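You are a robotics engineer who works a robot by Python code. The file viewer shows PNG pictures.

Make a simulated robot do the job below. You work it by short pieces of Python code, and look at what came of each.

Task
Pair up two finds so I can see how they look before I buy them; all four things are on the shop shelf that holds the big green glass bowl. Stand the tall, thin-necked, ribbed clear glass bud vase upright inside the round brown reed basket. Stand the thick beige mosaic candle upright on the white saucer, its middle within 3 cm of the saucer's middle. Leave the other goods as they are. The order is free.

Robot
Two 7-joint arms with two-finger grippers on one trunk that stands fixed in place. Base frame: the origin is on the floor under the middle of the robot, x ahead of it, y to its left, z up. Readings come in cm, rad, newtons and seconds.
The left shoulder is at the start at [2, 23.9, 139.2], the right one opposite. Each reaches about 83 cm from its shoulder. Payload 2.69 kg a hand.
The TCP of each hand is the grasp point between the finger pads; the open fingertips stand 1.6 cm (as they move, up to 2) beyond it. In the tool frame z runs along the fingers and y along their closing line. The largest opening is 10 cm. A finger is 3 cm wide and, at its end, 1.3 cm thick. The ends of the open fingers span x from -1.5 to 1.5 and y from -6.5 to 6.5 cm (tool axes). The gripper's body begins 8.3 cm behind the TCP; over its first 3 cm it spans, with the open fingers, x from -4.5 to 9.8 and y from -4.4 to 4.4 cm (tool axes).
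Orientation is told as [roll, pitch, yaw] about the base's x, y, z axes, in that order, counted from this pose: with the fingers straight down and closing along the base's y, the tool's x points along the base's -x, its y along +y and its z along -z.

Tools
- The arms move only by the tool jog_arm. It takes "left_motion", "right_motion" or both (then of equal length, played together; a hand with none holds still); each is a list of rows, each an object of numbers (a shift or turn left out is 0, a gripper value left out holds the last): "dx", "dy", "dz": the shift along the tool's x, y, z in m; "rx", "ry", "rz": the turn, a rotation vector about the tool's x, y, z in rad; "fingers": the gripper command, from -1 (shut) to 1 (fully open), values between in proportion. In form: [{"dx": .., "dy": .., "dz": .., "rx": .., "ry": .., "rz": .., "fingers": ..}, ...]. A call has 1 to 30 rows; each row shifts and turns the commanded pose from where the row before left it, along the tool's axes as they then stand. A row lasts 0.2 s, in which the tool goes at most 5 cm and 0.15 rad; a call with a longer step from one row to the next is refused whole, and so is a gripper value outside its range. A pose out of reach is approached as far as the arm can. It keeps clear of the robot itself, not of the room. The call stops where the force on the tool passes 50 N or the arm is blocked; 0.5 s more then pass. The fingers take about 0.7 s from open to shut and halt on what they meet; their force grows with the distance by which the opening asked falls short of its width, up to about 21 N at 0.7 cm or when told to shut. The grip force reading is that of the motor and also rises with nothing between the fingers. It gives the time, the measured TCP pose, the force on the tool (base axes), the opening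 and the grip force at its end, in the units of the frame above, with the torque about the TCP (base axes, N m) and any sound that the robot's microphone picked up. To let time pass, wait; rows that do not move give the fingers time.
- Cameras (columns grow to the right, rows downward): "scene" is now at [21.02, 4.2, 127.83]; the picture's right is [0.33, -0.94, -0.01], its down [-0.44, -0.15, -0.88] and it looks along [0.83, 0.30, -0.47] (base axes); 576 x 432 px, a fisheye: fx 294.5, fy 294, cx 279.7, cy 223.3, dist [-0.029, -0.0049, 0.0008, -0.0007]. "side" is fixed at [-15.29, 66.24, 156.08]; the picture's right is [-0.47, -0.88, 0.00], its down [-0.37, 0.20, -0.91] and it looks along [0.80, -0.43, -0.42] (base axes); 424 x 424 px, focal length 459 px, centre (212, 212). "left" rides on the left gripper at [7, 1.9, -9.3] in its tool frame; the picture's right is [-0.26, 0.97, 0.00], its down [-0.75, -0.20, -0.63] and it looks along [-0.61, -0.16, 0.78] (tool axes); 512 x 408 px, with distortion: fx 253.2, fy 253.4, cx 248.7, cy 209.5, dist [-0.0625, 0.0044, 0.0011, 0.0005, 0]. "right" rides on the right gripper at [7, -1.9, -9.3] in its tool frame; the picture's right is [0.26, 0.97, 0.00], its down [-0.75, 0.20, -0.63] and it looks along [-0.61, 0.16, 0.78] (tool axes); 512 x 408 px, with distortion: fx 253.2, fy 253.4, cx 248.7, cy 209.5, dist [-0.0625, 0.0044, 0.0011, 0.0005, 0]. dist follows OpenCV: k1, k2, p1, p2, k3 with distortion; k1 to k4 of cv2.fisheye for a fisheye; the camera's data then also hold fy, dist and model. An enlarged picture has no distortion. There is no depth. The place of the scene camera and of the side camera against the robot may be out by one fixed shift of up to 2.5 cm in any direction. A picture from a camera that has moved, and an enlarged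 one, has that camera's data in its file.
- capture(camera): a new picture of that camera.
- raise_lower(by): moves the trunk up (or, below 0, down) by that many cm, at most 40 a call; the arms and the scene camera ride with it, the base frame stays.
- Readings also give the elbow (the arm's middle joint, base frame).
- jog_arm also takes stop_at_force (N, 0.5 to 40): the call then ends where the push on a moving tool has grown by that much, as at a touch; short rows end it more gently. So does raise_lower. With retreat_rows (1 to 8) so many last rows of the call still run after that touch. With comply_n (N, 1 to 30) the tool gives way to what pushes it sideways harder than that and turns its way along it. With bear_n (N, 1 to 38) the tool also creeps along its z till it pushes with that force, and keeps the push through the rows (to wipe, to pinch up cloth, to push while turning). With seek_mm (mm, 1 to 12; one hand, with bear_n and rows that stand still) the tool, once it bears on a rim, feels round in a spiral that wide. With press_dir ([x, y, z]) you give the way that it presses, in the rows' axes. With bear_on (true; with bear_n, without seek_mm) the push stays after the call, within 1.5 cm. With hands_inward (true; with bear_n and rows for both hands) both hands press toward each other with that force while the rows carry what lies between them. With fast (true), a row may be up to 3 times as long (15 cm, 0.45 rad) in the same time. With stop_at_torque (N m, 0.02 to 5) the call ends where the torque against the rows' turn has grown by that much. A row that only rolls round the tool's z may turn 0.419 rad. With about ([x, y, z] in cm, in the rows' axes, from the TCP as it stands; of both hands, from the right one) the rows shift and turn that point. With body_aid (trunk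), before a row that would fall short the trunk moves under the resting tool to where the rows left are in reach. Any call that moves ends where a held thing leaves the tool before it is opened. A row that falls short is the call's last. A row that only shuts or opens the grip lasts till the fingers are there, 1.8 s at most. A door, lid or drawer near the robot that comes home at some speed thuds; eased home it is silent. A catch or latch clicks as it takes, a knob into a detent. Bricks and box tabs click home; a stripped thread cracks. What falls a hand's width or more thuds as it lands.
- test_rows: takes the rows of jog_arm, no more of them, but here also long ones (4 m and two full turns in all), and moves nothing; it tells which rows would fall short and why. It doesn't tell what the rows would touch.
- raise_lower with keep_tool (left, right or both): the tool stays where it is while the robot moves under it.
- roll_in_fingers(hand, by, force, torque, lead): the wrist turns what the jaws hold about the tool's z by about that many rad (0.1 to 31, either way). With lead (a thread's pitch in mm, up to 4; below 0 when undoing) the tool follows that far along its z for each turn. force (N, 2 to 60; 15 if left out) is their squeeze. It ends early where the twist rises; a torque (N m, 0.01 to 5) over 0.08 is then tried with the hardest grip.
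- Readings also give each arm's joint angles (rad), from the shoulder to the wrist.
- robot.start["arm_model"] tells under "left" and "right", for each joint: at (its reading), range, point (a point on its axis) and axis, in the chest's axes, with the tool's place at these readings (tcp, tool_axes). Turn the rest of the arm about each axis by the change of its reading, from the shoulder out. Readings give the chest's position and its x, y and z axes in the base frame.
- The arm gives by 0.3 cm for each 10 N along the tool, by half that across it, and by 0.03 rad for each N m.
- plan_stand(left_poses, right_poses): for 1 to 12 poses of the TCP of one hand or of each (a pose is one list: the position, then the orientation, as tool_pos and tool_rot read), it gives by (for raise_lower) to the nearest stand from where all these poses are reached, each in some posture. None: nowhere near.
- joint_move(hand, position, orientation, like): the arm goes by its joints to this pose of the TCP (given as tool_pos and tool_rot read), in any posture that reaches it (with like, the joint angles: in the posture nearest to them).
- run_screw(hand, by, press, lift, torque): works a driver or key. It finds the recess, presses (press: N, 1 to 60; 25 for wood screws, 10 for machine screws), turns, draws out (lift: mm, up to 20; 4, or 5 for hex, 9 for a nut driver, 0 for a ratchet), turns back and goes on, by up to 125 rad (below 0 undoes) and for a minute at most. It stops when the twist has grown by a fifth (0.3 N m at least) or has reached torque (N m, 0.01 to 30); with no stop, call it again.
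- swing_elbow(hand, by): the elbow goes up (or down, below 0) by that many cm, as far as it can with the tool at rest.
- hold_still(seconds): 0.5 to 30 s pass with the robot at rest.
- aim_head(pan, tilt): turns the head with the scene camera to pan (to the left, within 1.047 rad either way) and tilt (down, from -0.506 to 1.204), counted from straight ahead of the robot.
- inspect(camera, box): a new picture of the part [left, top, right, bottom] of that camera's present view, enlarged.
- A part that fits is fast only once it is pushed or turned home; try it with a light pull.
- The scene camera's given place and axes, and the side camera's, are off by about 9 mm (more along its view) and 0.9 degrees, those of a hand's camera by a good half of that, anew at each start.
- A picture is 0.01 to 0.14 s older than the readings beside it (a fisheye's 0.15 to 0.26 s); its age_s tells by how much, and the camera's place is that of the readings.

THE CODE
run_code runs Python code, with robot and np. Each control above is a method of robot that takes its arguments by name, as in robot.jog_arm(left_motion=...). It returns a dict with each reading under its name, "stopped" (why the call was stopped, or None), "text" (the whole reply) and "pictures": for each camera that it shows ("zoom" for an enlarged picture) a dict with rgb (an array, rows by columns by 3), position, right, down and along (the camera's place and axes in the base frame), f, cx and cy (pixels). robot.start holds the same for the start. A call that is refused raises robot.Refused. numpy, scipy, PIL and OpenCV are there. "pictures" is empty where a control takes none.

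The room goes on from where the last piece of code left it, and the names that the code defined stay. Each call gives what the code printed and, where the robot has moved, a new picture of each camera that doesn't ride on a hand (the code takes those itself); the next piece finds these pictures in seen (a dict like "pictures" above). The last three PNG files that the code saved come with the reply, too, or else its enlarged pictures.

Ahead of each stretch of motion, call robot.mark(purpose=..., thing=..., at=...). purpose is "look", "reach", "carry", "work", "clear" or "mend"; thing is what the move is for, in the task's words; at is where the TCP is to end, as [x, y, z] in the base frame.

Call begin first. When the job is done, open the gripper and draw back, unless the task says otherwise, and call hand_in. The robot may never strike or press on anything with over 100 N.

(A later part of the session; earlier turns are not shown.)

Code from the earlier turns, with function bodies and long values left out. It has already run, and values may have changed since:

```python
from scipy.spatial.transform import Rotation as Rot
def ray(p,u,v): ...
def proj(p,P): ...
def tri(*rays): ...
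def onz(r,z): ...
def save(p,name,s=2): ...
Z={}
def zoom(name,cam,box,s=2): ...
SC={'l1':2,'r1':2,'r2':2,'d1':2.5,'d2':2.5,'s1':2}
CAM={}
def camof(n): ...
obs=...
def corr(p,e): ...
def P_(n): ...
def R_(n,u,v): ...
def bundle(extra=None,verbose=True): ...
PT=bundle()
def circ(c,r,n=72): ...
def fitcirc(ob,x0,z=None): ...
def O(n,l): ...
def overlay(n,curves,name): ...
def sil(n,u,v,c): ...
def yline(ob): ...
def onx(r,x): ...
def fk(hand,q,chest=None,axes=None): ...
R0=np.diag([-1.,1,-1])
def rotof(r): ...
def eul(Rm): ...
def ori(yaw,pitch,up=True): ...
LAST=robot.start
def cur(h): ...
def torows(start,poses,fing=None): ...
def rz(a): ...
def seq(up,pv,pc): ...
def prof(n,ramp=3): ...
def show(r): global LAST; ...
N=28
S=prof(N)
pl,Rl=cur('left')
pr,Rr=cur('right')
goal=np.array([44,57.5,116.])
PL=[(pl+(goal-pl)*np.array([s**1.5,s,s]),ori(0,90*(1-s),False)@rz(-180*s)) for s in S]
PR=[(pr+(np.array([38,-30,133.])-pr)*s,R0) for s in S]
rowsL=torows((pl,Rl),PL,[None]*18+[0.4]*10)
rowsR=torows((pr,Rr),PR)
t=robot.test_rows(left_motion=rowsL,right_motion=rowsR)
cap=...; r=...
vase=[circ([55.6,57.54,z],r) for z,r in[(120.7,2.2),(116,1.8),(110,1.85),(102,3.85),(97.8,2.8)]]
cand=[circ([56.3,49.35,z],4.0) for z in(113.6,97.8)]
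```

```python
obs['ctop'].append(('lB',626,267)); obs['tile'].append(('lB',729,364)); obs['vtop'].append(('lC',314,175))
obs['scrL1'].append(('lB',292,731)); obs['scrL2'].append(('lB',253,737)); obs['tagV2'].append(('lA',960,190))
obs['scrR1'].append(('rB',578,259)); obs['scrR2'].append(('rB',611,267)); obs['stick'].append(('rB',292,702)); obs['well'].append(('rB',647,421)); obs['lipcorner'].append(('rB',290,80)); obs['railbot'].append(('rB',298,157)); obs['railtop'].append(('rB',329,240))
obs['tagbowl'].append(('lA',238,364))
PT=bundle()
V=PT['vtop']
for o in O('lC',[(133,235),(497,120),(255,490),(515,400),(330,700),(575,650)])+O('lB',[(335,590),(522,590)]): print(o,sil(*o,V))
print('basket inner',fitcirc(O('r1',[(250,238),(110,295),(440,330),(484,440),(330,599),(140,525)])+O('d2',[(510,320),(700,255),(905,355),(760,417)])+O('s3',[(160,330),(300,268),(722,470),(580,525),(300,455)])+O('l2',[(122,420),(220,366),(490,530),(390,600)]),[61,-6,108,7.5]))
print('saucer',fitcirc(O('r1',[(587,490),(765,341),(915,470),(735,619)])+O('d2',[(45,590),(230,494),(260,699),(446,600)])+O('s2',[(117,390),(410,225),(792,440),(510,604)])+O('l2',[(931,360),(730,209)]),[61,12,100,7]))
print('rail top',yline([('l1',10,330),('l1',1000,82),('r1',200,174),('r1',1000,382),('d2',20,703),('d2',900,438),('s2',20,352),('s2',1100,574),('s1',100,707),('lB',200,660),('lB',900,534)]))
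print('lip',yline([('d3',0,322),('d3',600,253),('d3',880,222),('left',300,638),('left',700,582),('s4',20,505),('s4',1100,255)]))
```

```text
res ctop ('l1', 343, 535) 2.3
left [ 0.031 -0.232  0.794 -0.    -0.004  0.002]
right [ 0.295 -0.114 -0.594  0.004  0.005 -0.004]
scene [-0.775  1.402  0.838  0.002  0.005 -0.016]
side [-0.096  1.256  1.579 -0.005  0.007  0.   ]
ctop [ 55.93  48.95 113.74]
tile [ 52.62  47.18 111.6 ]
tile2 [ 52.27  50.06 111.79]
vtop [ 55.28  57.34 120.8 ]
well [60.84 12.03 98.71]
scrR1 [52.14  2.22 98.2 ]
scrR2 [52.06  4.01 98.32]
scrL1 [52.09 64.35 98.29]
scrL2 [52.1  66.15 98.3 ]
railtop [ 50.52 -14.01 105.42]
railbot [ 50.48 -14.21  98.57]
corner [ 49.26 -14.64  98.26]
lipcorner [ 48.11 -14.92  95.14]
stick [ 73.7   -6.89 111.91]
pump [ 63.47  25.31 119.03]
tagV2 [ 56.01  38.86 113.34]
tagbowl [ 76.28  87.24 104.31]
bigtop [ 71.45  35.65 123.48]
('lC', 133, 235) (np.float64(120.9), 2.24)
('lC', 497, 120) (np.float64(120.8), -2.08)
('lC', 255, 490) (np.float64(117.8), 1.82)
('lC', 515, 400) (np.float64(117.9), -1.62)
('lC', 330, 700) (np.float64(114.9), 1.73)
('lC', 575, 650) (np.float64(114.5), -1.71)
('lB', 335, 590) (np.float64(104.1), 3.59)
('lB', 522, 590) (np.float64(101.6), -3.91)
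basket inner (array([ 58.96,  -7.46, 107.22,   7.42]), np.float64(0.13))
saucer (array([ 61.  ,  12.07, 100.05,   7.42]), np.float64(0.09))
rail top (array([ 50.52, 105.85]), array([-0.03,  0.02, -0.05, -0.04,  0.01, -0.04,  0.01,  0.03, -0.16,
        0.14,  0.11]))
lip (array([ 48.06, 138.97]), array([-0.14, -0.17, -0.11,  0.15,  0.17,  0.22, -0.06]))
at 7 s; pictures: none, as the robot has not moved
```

```python
from scipy.spatial.transform import Slerp
def line(h,goal,Rg,n,ramp=2,start=None):
    p,Rm=start or cur(h); sl=Slerp([0,1],Rot.from_matrix([Rm,Rg]))
    return [(p+(np.array(goal,float)-p)*s,sl(min(s,1)).as_matrix()) for s in prof(n,ramp)]
P=line('left',[55.6,57.35,116.1],ori(0,0),7)
P+= [P[-1]]*5
rows=torows(cur('left'),P,[0.2]*8+[0.0,-0.2,-0.4,-1])
robot.mark(purpose='reach',thing='ribbed clear glass bud vase',at=[55.6,57.35,116.1])
r=robot.jog_arm(left_motion=rows); show(r)
cap('lD','left'); zoom('sD','scene',[50,105,170,255])
```

```text
{'stopped': None, 'time': 11.0, 'left_tool_pos': [55.57, 57.38, 115.86], 'left_tool_rot': [2.002, 1.563, -1.144], 'left_wrist_force': [-0.3, -0.6, -1.4], 'left_mean force': [0.16, 0.24, -0.36], 'left_ft_torque': [0.02, 0.01, 0.0], 'left_gripper_width': 2.91, 'left_gripper_force': 21.3, 'left_joint angles': [1.852, 1.182, 0.288, 1.41, 1.909, -0.984, 0.059], 'left_elbow': [15.12, 53.36, 140.05], 'right_tool_pos': [37.8, -30.0, 132.89], 'right_tool_rot': [-0.002, 0.001, 0.002], 'right_wrist_force': [0.5, 0.4, -0.3], 'right_mean force': [-0.01, -0.01, -0.05], 'right_ft_torque': [-0.01, -0.03, -0.03], 'right_gripper_width': 9.99, 'right_gripper_force': 0.0, 'right_joint angles': [2.745, 0.937, 0.618, 2.068, 2.133, 1.401, -2.372], 'right_elbow': [12.14, -49.06, 157.37], "left joints allow a turn about the tool's z of": [3.665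, -2.967], 'trunk travel left (down, up)': [-61.9, 7.1], 'chest position': [2.39, 0.11, 139.19], 'head pan, tilt': [0.342, 0.468]}
sD (576, 576, 3)
at 11 s; pictures: scene, side, lD.png, sD.png
```

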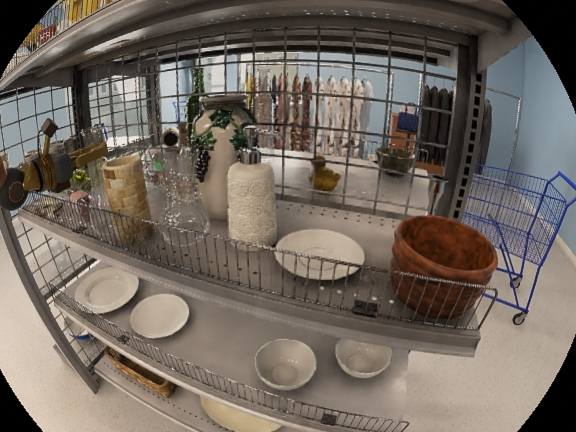

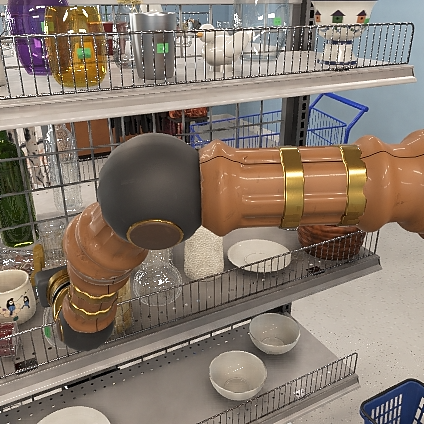

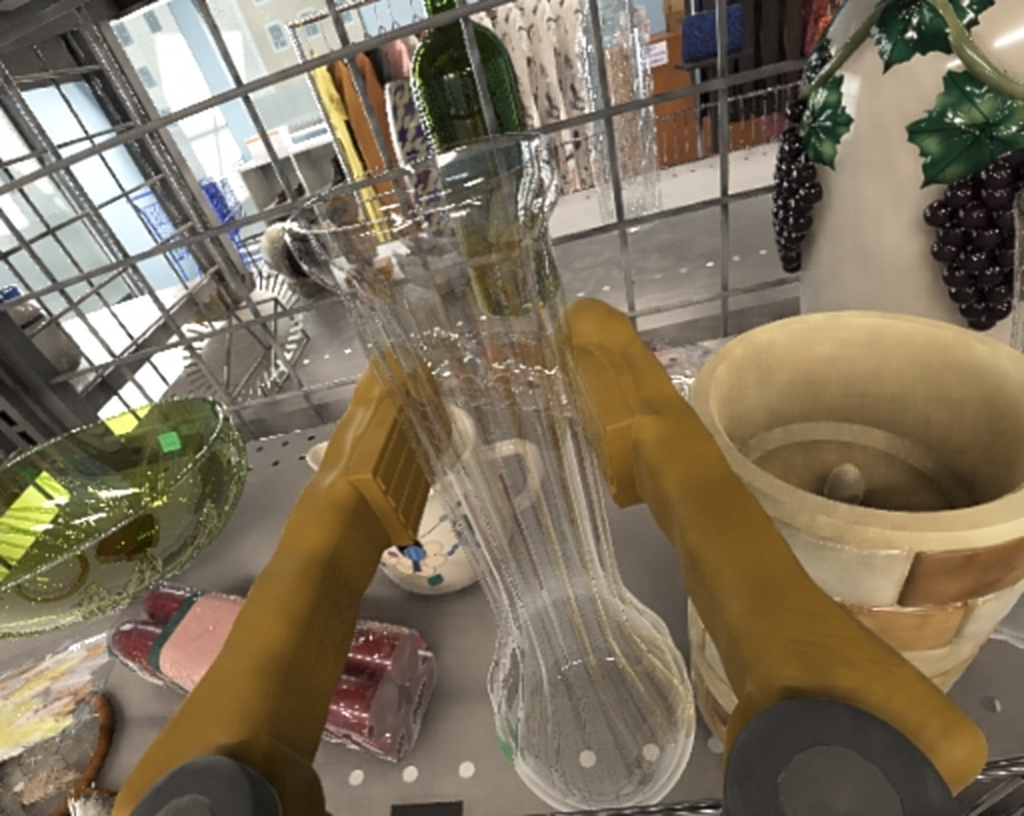

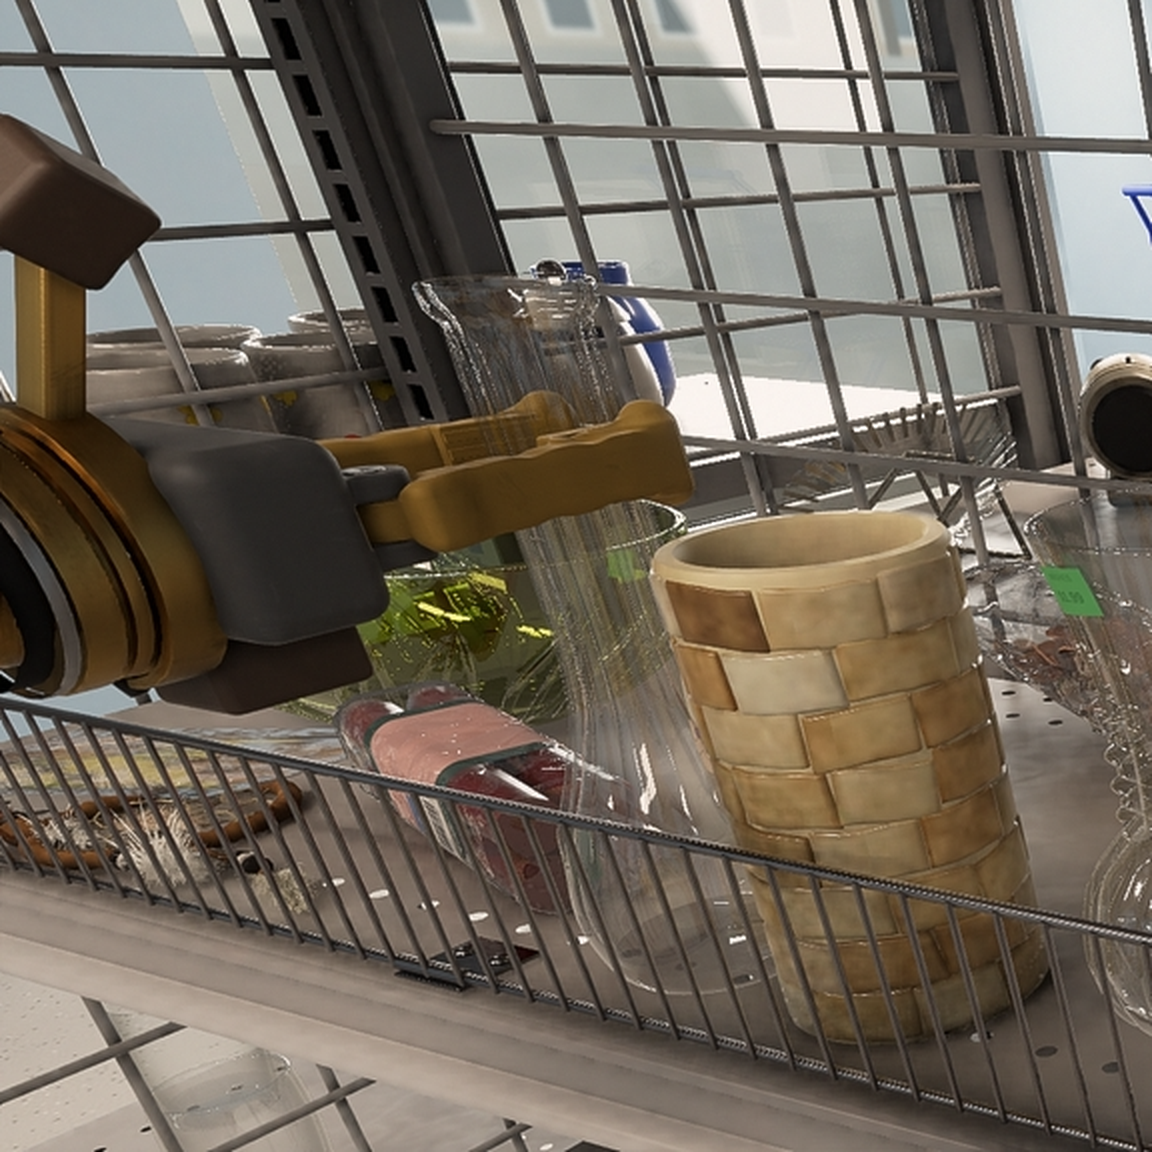

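```python
from scipy.interpolate import PchipInterpolator, CubicSpline
def path(h,wps,n,ramp=3,start=None):
    # wps: list of (pos,yaw,pitch), first entry gives the start's yaw and pitch
    p0,R_0=start or cur(h)
    A=np.array([list(w[0] if w[0] is not None else p0)+[w[1],w[2]] for w in wps],float)
    d=np.r_[0,np.cumsum(np.linalg.norm(np.diff(A[:,:3],axis=0),axis=1)**0.8)]; f=PchipInterpolator(d/d[-1],A)
    return [(v[:3],ori(v[3],v[4])) for v in f(np.clip(prof(n,ramp),0,1))]
def mx(rows): return round(max(np.linalg.norm([r['dx'],r['dy'],r['dz']]) for r in rows)*100,2),round(max(np.linalg.norm([r['rx'],r['ry'],r['rz']]) for r in rows),3)
GV=cur('left')
P=path('left',[(None,0,0),([56.1,58.1,119],0,0),([56.1,58.7,126.2],0,0)],8,2)
rows=torows(cur('left'),P)
rest=[([45,55,126.3],ori(0,0)),([45.5,35,126.5],ori(-10,0)),([50,10,126.8],ori(-22,0)),([59.2,-7.6,126.8],ori(-28,0)),([59.2,-7.6,116.3],ori(-28,0)),([46,0,117],ori(-28,0))]
t=robot.test_rows(left_motion=torows(cur('left'),P+rest)); print(t['text'],mx(rows))
robot.mark(purpose='carry',thing='ribbed clear glass bud vase',at=[59.2,-7.6,116.7])
r=robot.jog_arm(left_motion=rows); show(r)
cap('lE','left'); zoom('sE','scene',[50,65,170,235])
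```

```text
every row is in reach (np.float64(1.76), np.float64(0.009))
{'stopped': None, 'time': 13.8, 'left_tool_pos': [55.98, 58.6, 126.34], 'left_tool_rot': [3.123, 1.569, -0.017], 'left_wrist_force': [-0.2, -0.2, -3.2], 'left_ft_torque': [0.01, 0.01, -0.02], 'left_gripper_width': 2.91, 'left_gripper_force': 20.8, 'left_joint angles': [2.52, 1.354, 0.016, 1.559, 1.78, -0.623, 0.012], 'left_elbow': [8.54, 55.47, 143.49], 'right_tool_pos': [37.79, -30.0, 132.89], 'right_tool_rot': [-0.002, 0.001, 0.002], 'right_wrist_force': [-0.1, -0.6, 1.5], 'right_ft_torque': [-0.02, -0.02, 0.0], 'right_gripper_width': 9.99, 'right_gripper_force': 0.0, 'right_joint angles': [2.745, 0.937, 0.618, 2.07, 2.131, 1.4, -2.372], 'right_elbow': [12.3, -48.77, 157.3], "left joints allow a turn about the tool's z of": [3.84, -2.967], 'trunk travel left (down, up)': [-61.9, 7.1], 'chest position': [2.43, 0.08, 139.42], 'head pan, tilt': [0.342, 0.468]}
sE (576, 576, 3)
at 14 s; pictures: scene, side, lE.png, sE.png
```

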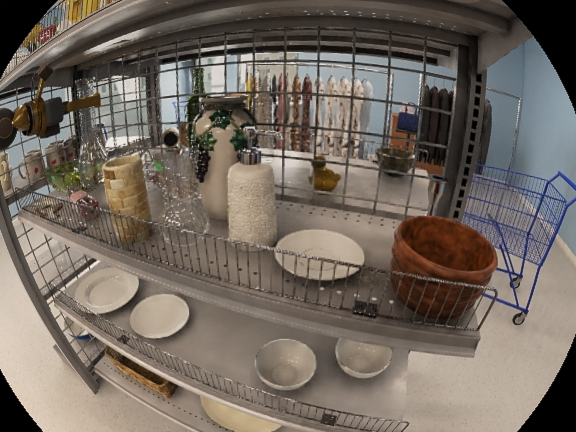

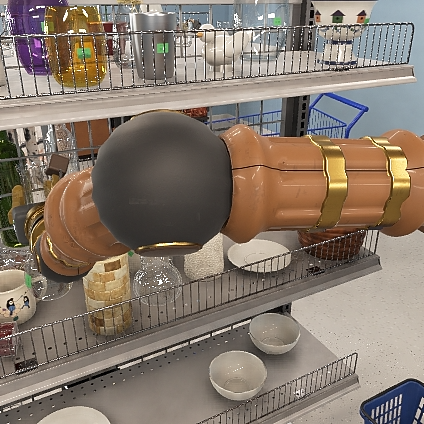

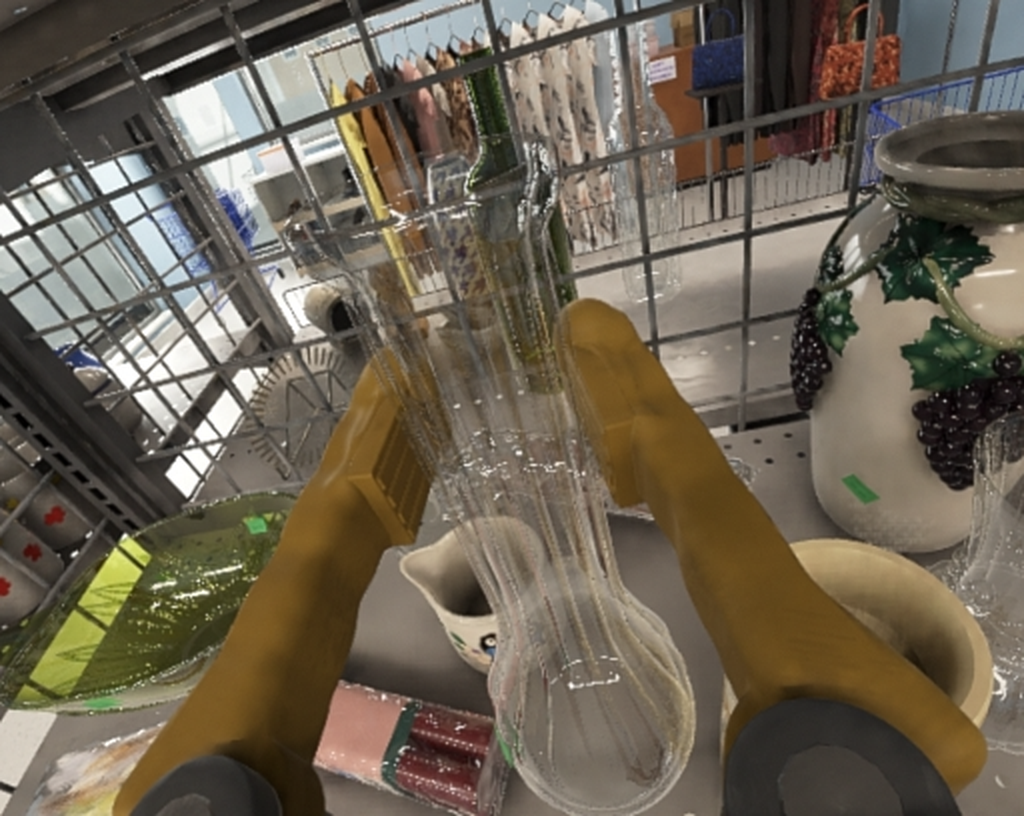

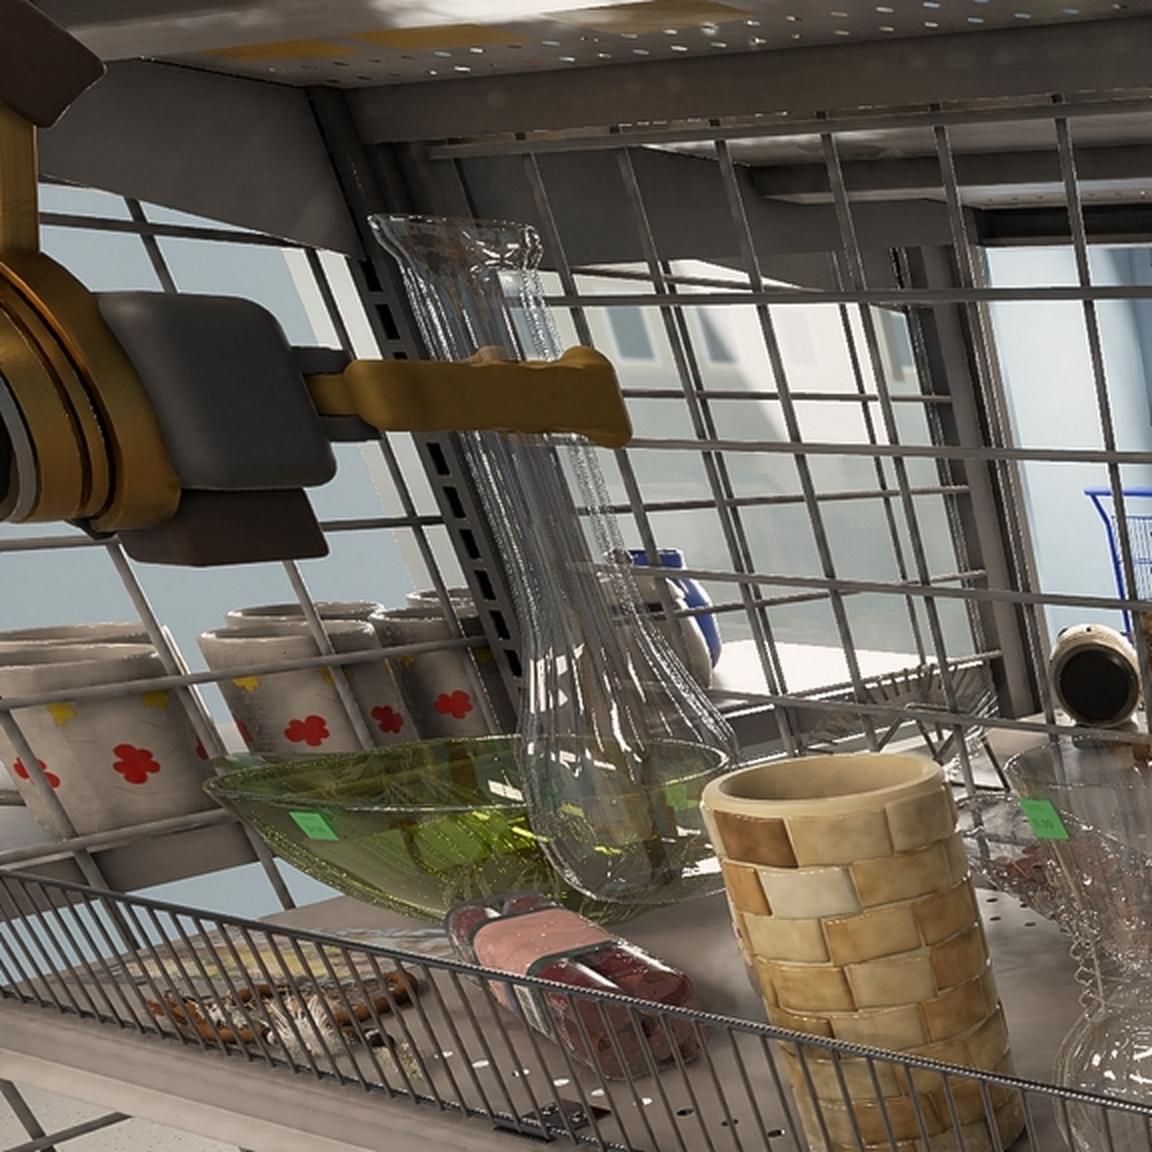

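```python
P=path('left',[(None,0,0),([49.5,57.5,126.3],0,0),([45.5,49,126.4],-3,0),([46.5,35,126.5],-10,0),([52,12,126.9],-22,0),([59.2,-7.6,126.9],-28,0)],28,5)
rows=torows(cur('left'),P)
print(min(np.linalg.norm(p[:2]-PT['ctop'][:2]) for p,_ in P)-7.9,mx(rows))
t=robot.test_rows(left_motion=rows); print(t['text'])
if 'every row' in t['text']:
    robot.mark(purpose='carry',thing='ribbed clear glass bud vase',at=[59.2,-7.6,116.7])
    r=robot.jog_arm(left_motion=rows); show(r)
    cap('lF','left'); zoom('sF','scene',[350,20,560,330])
```

```text
1.7524384923588912 (np.float64(3.51), np.float64(0.033))
every row is in reach
{'stopped': None, 'time': 19.9, 'left_tool_pos': [59.53, -7.69, 126.7], 'left_tool_rot': [0.203, 1.563, 2.859], 'left_wrist_force': [-0.5, -0.7, -3.1], 'left_ft_torque': [-0.04, 0.0, 0.0], 'left_gripper_width': 2.91, 'left_gripper_force': 20.9, 'left_joint angles': [1.644, 0.223, 1.117, 1.73, 2.869, -1.065, -1.061], 'left_elbow': [34.39, 28.4, 140.31], 'right_tool_pos': [37.78, -30.03, 132.88], 'right_tool_rot': [-0.002, 0.001, 0.002], 'right_wrist_force': [0.7, 0.3, -0.1], 'right_ft_torque': [0.0, 0.02, -0.01], 'right_gripper_width': 9.99, 'right_gripper_force': 0.1, 'right_joint angles': [2.758, 0.927, 0.602, 2.068, 2.14, 1.393, -2.379], 'right_elbow': [12.17, -48.77, 157.57], "left joints allow a turn about the tool's z of": [1.92, -5.236], 'trunk travel left (down, up)': [-61.9, 7.1], 'chest position': [2.43, -0.0, 139.16], 'head pan, tilt': [0.342, 0.468]}
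sF (576, 576, 3)
at 20 s; pictures: scene, side, lF.png, sF.png
```

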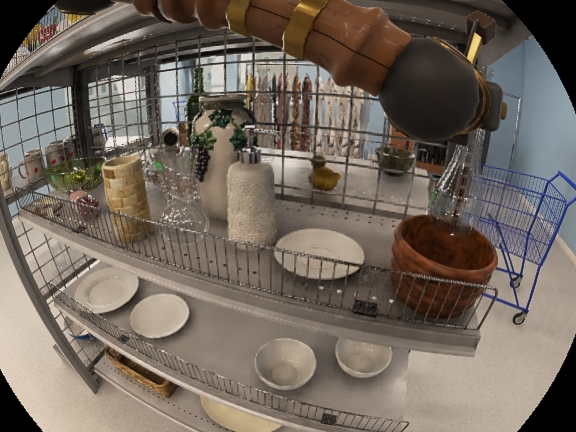

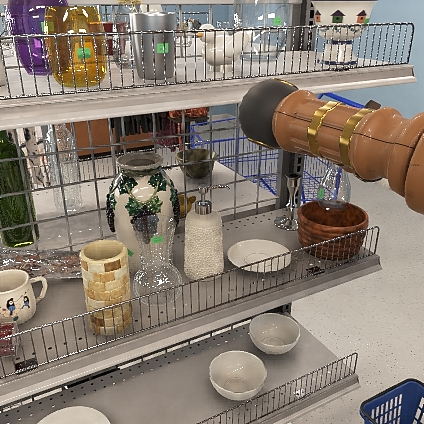

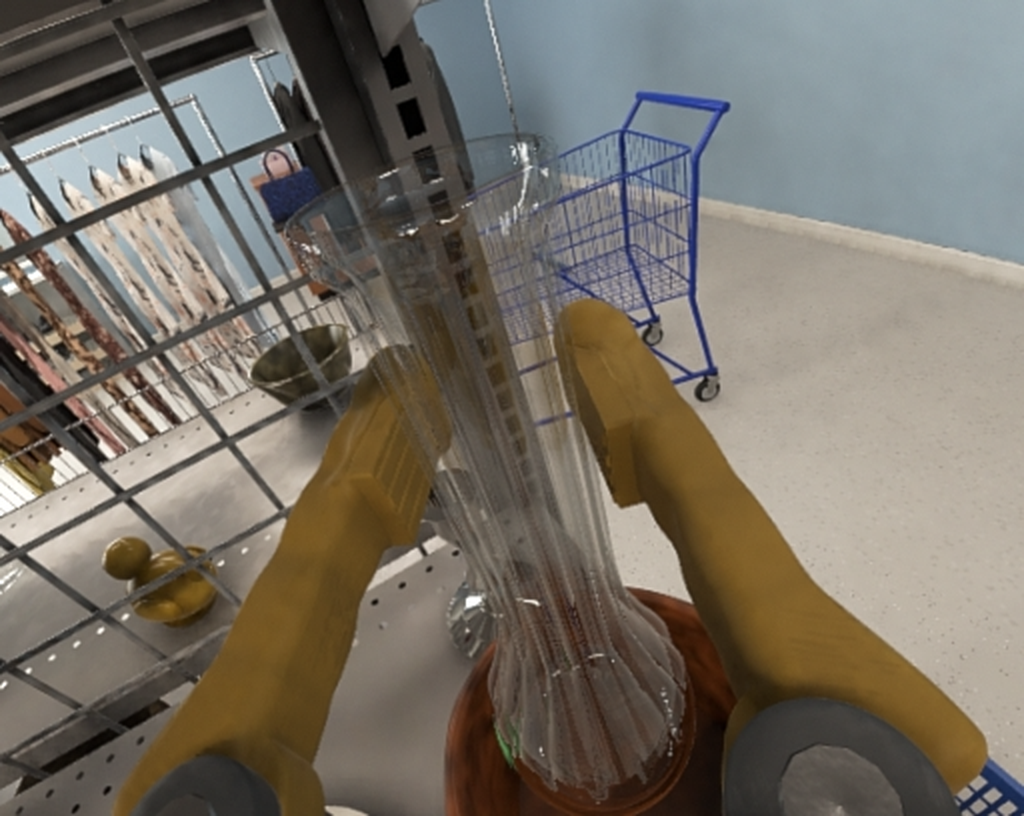

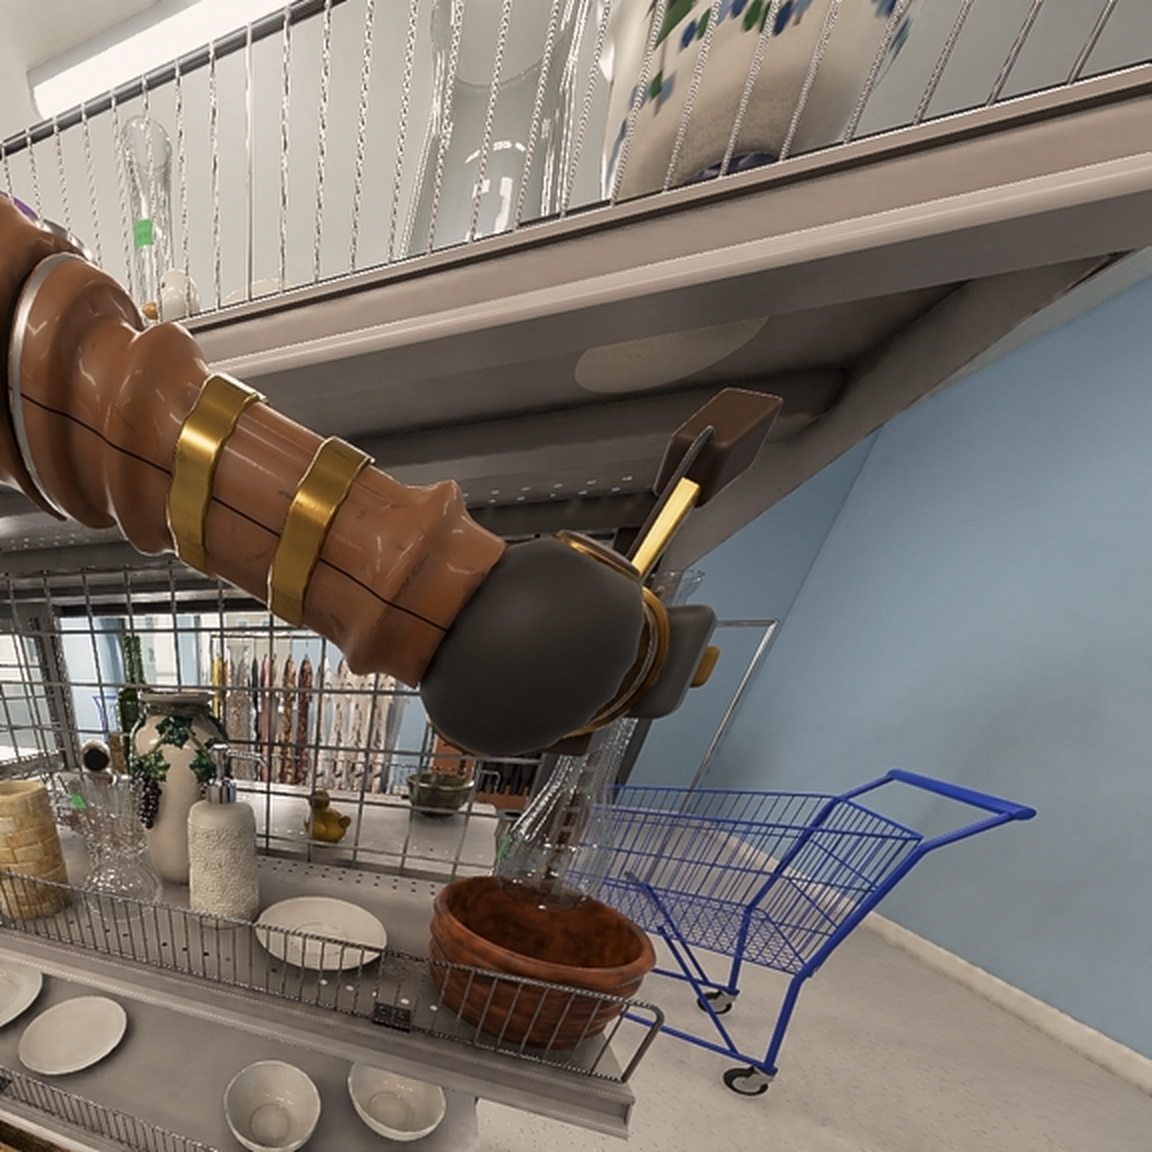

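```python
P=line('left',[59.2,-7.6,118.6],ori(-28,0),7)
rows=torows(cur('left'),P)
t=robot.test_rows(left_motion=torows(cur('left'),P+[([59.2,-7.6,115.6],ori(-28,0))])); print(t['text'])
if 'every row' in t['text']:
    r=robot.jog_arm(left_motion=rows); show(r)
    P=line('left',[59.2,-7.6,115.6],ori(-28,0),20,0)
    r=robot.jog_arm(left_motion=torows(cur('left'),P),stop_at_force=2.5); show(r)
    print(cur('left'))
    cap('lG','left'); zoom('sG','scene',[370,100,520,330]); zoom('rG','right',[260,140,420,330])
```

```text
every row is in reach
{'stopped': None, 'time': 21.8, 'left_tool_pos': [59.24, -7.42, 118.49], 'left_tool_rot': [-0.955, 1.567, 1.697], 'left_wrist_force': [-0.3, 0.0, -2.6], 'left_ft_torque': [0.0, 0.04, 0.03], 'left_gripper_width': 2.91, 'left_gripper_force': 20.5, 'left_joint angles': [1.478, 0.182, 1.047, 1.606, 2.683, -1.091, -0.963], 'left_elbow': [34.19, 27.28, 134.65], 'right_tool_pos': [37.78, -30.04, 132.88], 'right_tool_rot': [-0.002, 0.001, 0.002], 'right_wrist_force': [-0.3, -0.8, 0.6], 'right_ft_torque': [0.01, 0.01, 0.01], 'right_gripper_width': 9.99, 'right_gripper_force': 0.1, 'right_joint angles': [2.758, 0.927, 0.602, 2.068, 2.14, 1.393, -2.379], 'right_elbow': [12.17, -48.77, 157.57], "left joints allow a turn about the tool's z of": [2.443, -5.585], 'trunk travel left (down, up)': [-61.9, 7.1], 'chest position': [2.44, -0.01, 139.16], 'head pan, tilt': [0.342, 0.468]}
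{'stopped': "stopped in row 17 (left hand): the force on the tool changed by as much as was asked; the commanded pose now lies on the row's line, as far along as the tool got", 'time': 25.8, 'left_tool_pos': [59.18, -7.63, 116.51], 'left_tool_rot': [1.98, 1.563, -1.649], 'left_wrist_force': [0.5, -0.6, -2.4], 'left_ft_torque': [-0.08, -0.01, 0.03], 'left_gripper_width': 2.91, 'left_gripper_force': 20.8, 'left_joint angles': [1.431, 0.164, 1.037, 1.559, 2.637, -1.094, -0.929], 'left_elbow': [33.54, 26.72, 133.4], 'right_tool_pos': [37.83, -30.09, 132.87], 'right_tool_rot': [-0.002, 0.001, 0.002], 'right_wrist_force': [0.3, 0.2, 0.0], 'right_ft_torque': [0.03, -0.02, 0.0], 'right_gripper_width': 9.99, 'right_gripper_force': 0.0, 'right_joint angles': [2.756, 0.927, 0.602, 2.072, 2.138, 1.389, -2.375], 'right_elbow': [12.23, -48.82, 157.59], "left joints allow a turn about the tool's z of": [2.443, -5.76], 'trunk travel left (down, up)': [-61.9, 7.1], 'chest position': [2.43, -0.01, 139.16], 'head pan, tilt': [0.342, 0.468], 'stopped in row 17 (left hand)': "the force on the tool changed by as much as was asked; the commanded pose now lies on the row's line, as far along as the tool got"}
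(array([ 59.18,  -7.63, 116.51]), array([[ 6.09073943e-04, -4.68334547e-01,  8.83551006e-01],
       [ 7.77241976e-03, -8.83522265e-01, -4.68324670e-01],
       [ 9.99969609e-01,  7.15257365e-03,  3.10196230e-03]]))
sG (576, 576, 3)
rG (410, 512, 3)
at 26 s; pictures: scene, side, lG.png, sG.png, rG.png
```

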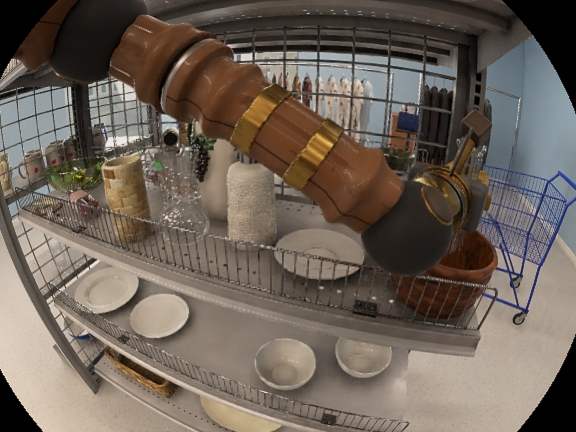

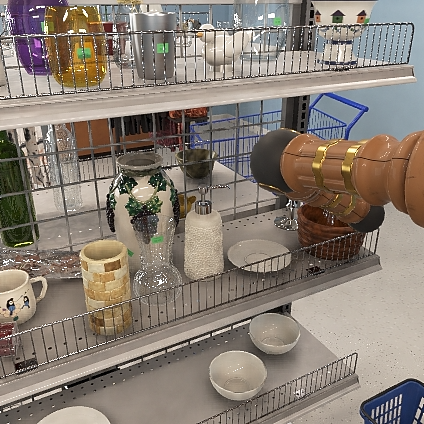

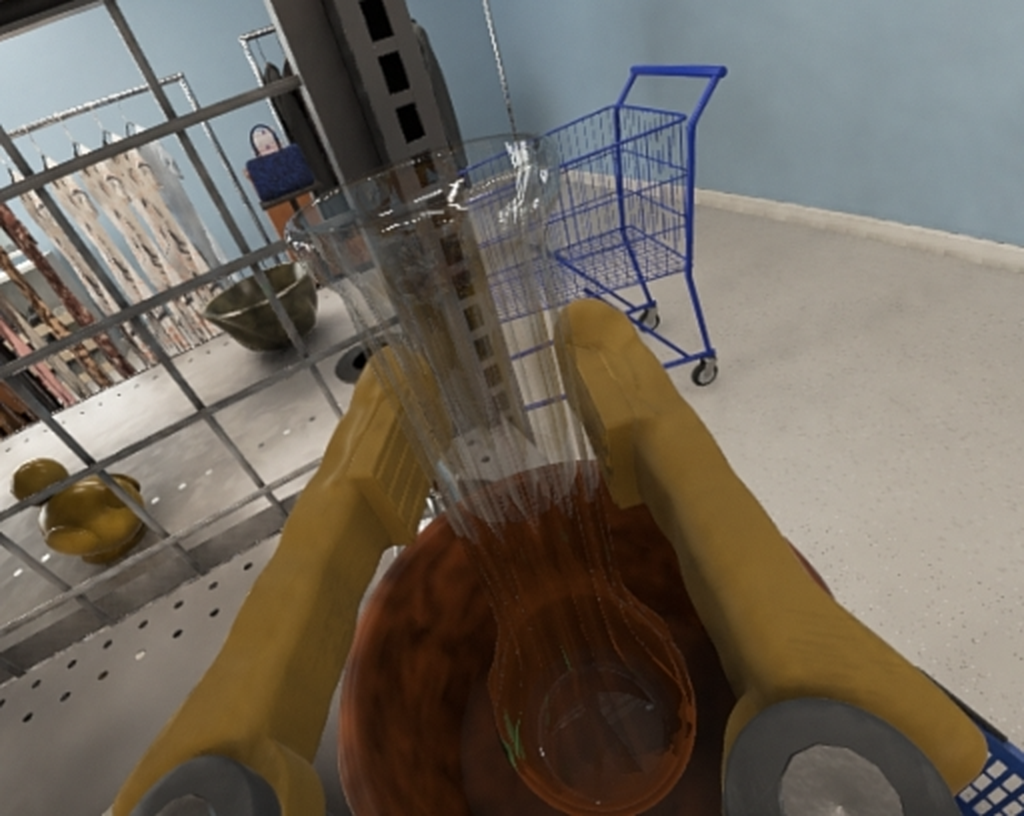

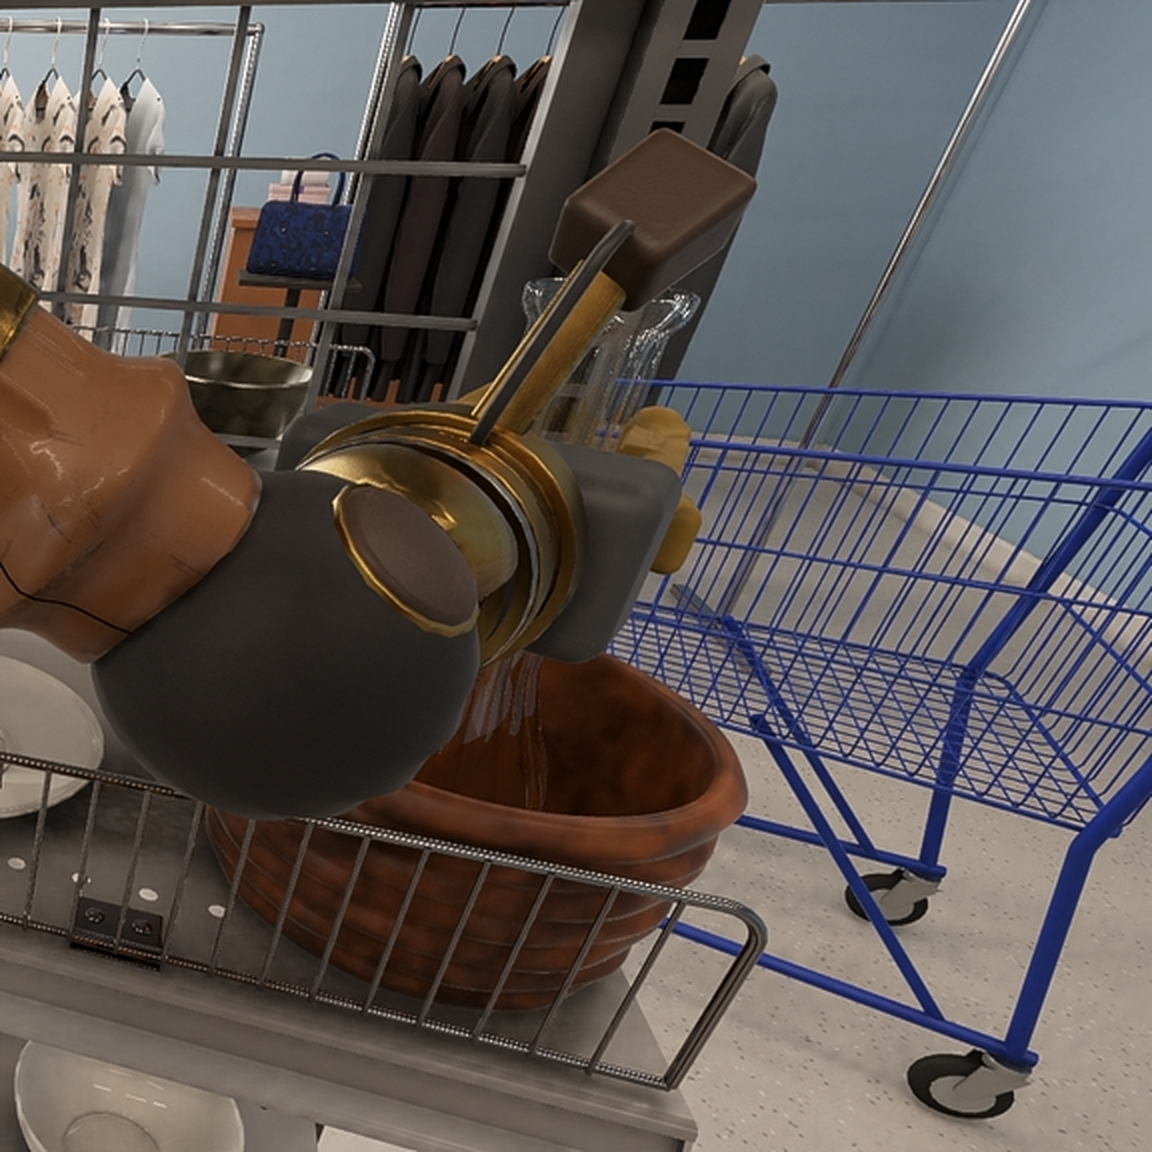

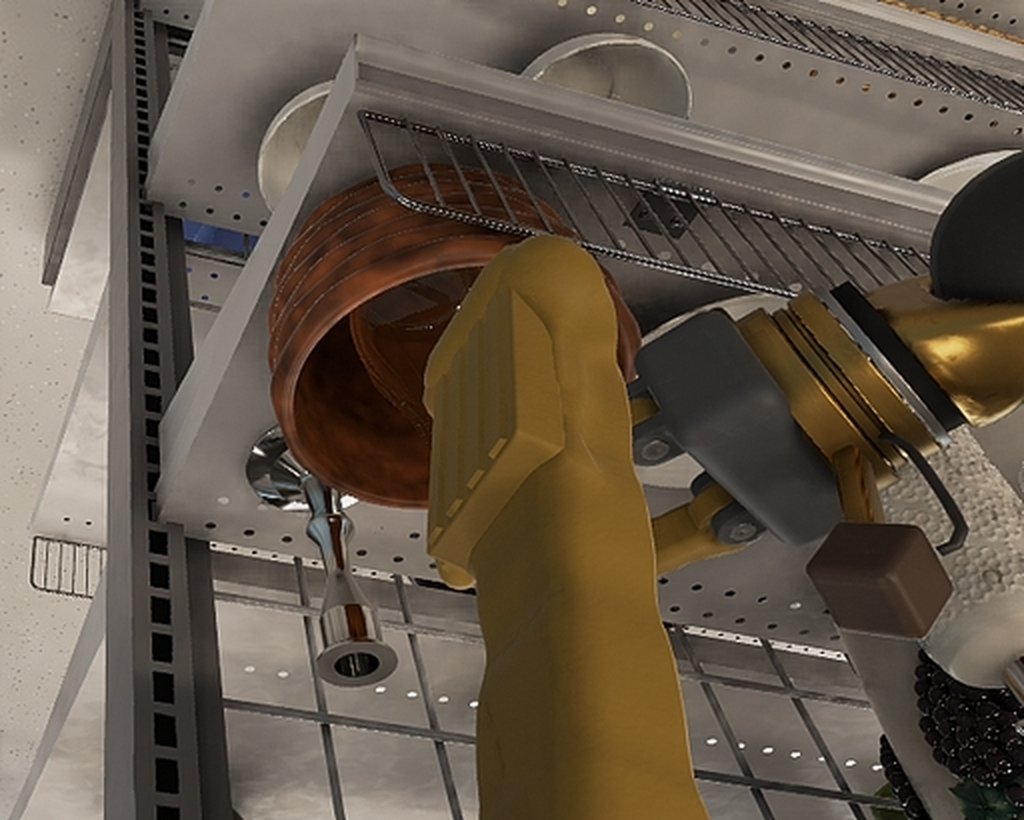

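```python
p,Rm=cur('left'); Q=ori(-28,0)
p1=p+[0,0,-0.1]
P=[(p1,Q)]*5+line('left',p1-Q[:,2]*8,Q,5,2,start=(p1,Q))
rows=torows((p,Rm),P,[None,-0.36,-0.2,0.1,0.5,1,1,1,1,1])
P2=path('left',[(None,-28,0),([47,6,116.2],-23,1),([45,32,113.5],-9,6),([45.5,45,112.3],-1,8),([47.5,48.95,112],0,8)],18,3,start=P[-1])
t=robot.test_rows(left_motion=torows((p,Rm),P+P2+[([56.3,48.95,110.8],ori(0,8))])); print(t['text'],mx(torows(P[-1],P2)))
robot.mark(purpose='clear',thing='ribbed clear glass bud vase',at=[float(v) for v in P[-1][0]])
r=robot.jog_arm(left_motion=rows); show(r)
cap('lH','left')
for n,pts in [('lA',[(680,403),(655,322),(692,492),(310,481),(336,392)]),('left',[(738,371),(731,305)]),('lD',[(605,428),(575,345)])]:
    q=Z[n]
    Rt=np.stack([q['right'],q['down'],q['along']],1)@np.linalg.inv(np.array([[-0.26,0.97,0],[-0.75,-0.2,-0.63],[-0.61,-0.16,0.78]]).T)
    for u in pts:
        o,d=R_(n,*u); print(n,u,onx((Rt.T@(o-q['position'])+[7,1.9,-9.3],Rt.T@d),1.1))
```

```text
every row is in reach (np.float64(4.17), np.float64(0.045))
{'stopped': None, 'time': 29.6, 'left_tool_pos': [52.01, -3.87, 116.47], 'left_tool_rot': [-1.627, 1.561, 1.022], 'left_wrist_force': [0.1, 0.0, 0.8], 'left_ft_torque': [0.03, -0.01, -0.02], 'left_gripper_width': 10.0, 'left_gripper_force': 0.2, 'left_joint angles': [1.438, 0.291, 0.979, 1.878, 2.592, -1.292, -1.012], 'left_elbow': [32.96, 30.87, 133.25], 'right_tool_pos': [37.81, -30.09, 132.88], 'right_tool_rot': [-0.002, 0.001, 0.002], 'right_wrist_force': [-0.6, -0.6, -0.1], 'right_ft_torque': [0.0, -0.01, 0.0], 'right_gripper_width': 9.99, 'right_gripper_force': 0.1, 'right_joint angles': [2.756, 0.927, 0.602, 2.072, 2.138, 1.389, -2.375], 'right_elbow': [12.23, -48.82, 157.59], "left joints allow a turn about the tool's z of": [2.443, -5.76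], 'trunk travel left (down, up)': [-61.9, 7.1], 'chest position': [2.41, -0.01, 139.16], 'head pan, tilt': [0.342, 0.468]}
lA (680, 403) [ 1.1   3.41 -1.97]
lA (655, 322) [1.1  3.64 0.7 ]
lA (692, 492) [ 1.1   3.06 -3.86]
lA (310, 481) [ 1.1  -3.28 -2.06]
lA (336, 392) [ 1.1  -3.54  0.84]
left (738, 371) [ 1.1   4.53 -1.45]
left (731, 305) [1.1  5.17 0.71]
lD (605, 428) [ 1.1   2.13 -2.21]
lD (575, 345) [1.1  1.96 0.51]
at 30 s; pictures: scene, side, lH.png
```

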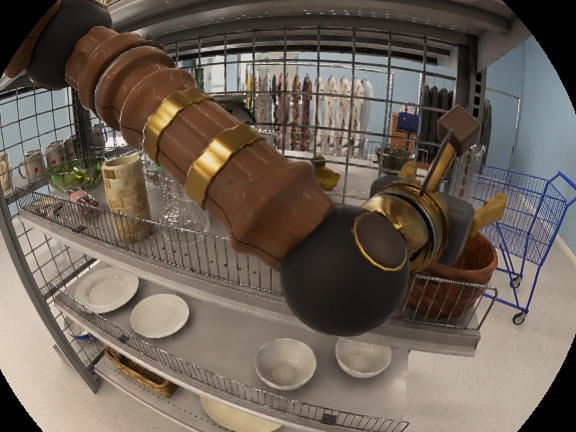

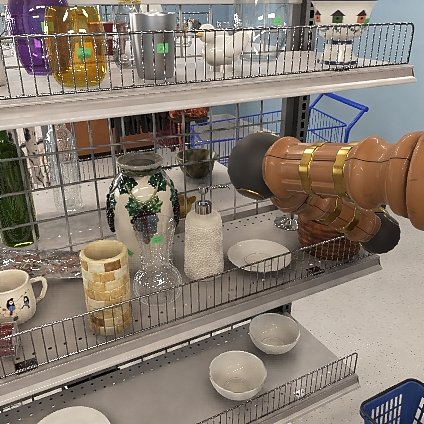

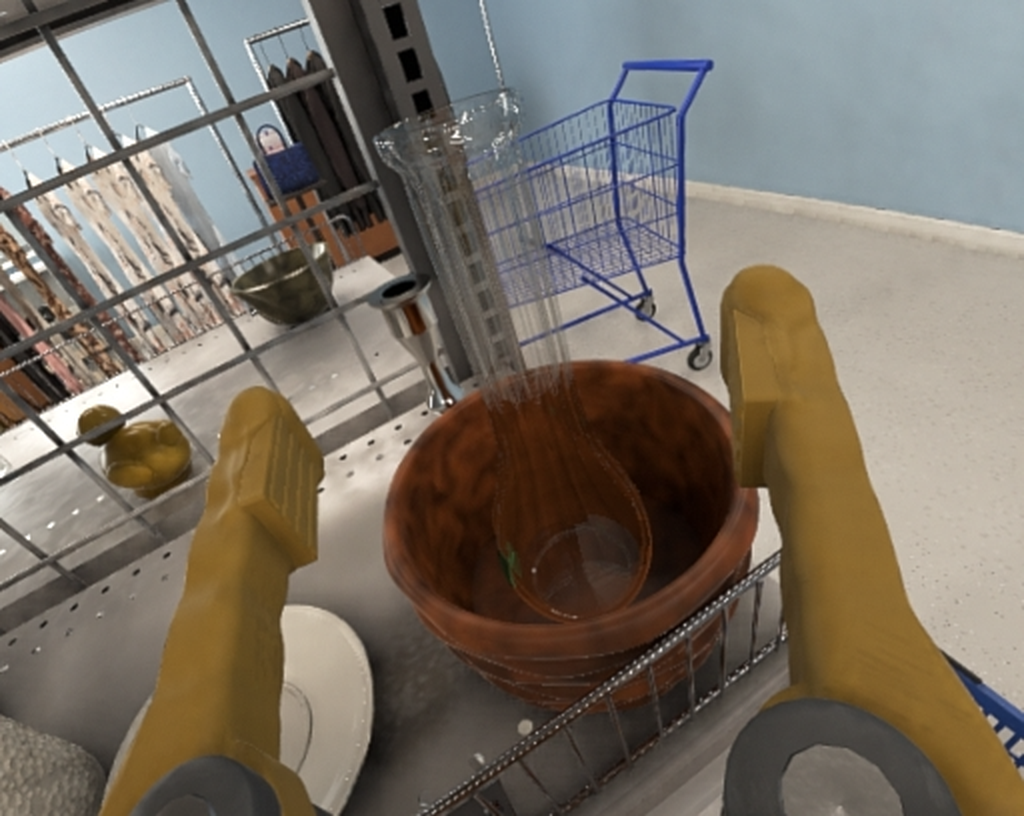

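```python
rows=torows(cur('left'),P2)
t=robot.test_rows(left_motion=rows); print(t['text'])
if 'every row' in t['text']:
    robot.mark(purpose='reach',thing='beige mosaic candle',at=[56.0,48.95,110.8])
    r=robot.jog_arm(left_motion=rows); show(r)
    cap('lI','left'); zoom('lJ','left',[130,20,400,260])
    C=PT['ctop']; overlay('lJ',[circ(C,4.0),circ(C,3.3),circ([C[0],C[1],110.8],4.15),circ([C[0],C[1],97.9],4.1)],'lJ.png')
```

```text
every row is in reach
{'stopped': None, 'time': 34.5, 'left_tool_pos': [47.44, 48.83, 111.86], 'left_tool_rot': [0.018, 1.429, -3.123], 'left_wrist_force': [0.6, 0.4, 0.1], 'left_ft_torque': [0.03, -0.01, -0.01], 'left_gripper_width': 10.0, 'left_gripper_force': 0.1, 'left_joint angles': [1.763, 1.487, 0.522, 1.868, 1.981, -0.815, -0.468], 'left_elbow': [6.41, 55.77, 137.36], 'right_tool_pos': [37.88, -30.08, 132.88], 'right_tool_rot': [-0.002, 0.001, 0.002], 'right_wrist_force': [-0.6, 0.3, 0.9], 'right_ft_torque': [0.03, 0.02, -0.03], 'right_gripper_width': 9.99, 'right_gripper_force': 0.1, 'right_joint angles': [2.754, 0.925, 0.604, 2.068, 2.14, 1.389, -2.379], 'right_elbow': [11.86, -48.63, 157.16], "left joints allow a turn about the tool's z of": [3.491, -3.491], 'trunk travel left (down, up)': [-61.9, 7.1], 'chest position': [2.39, 0.01, 139.12], 'head pan, tilt': [0.342, 0.468]}
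lJ (410, 512, 3)
at 34 s; pictures: scene, side, lI.png, lJ.png
```

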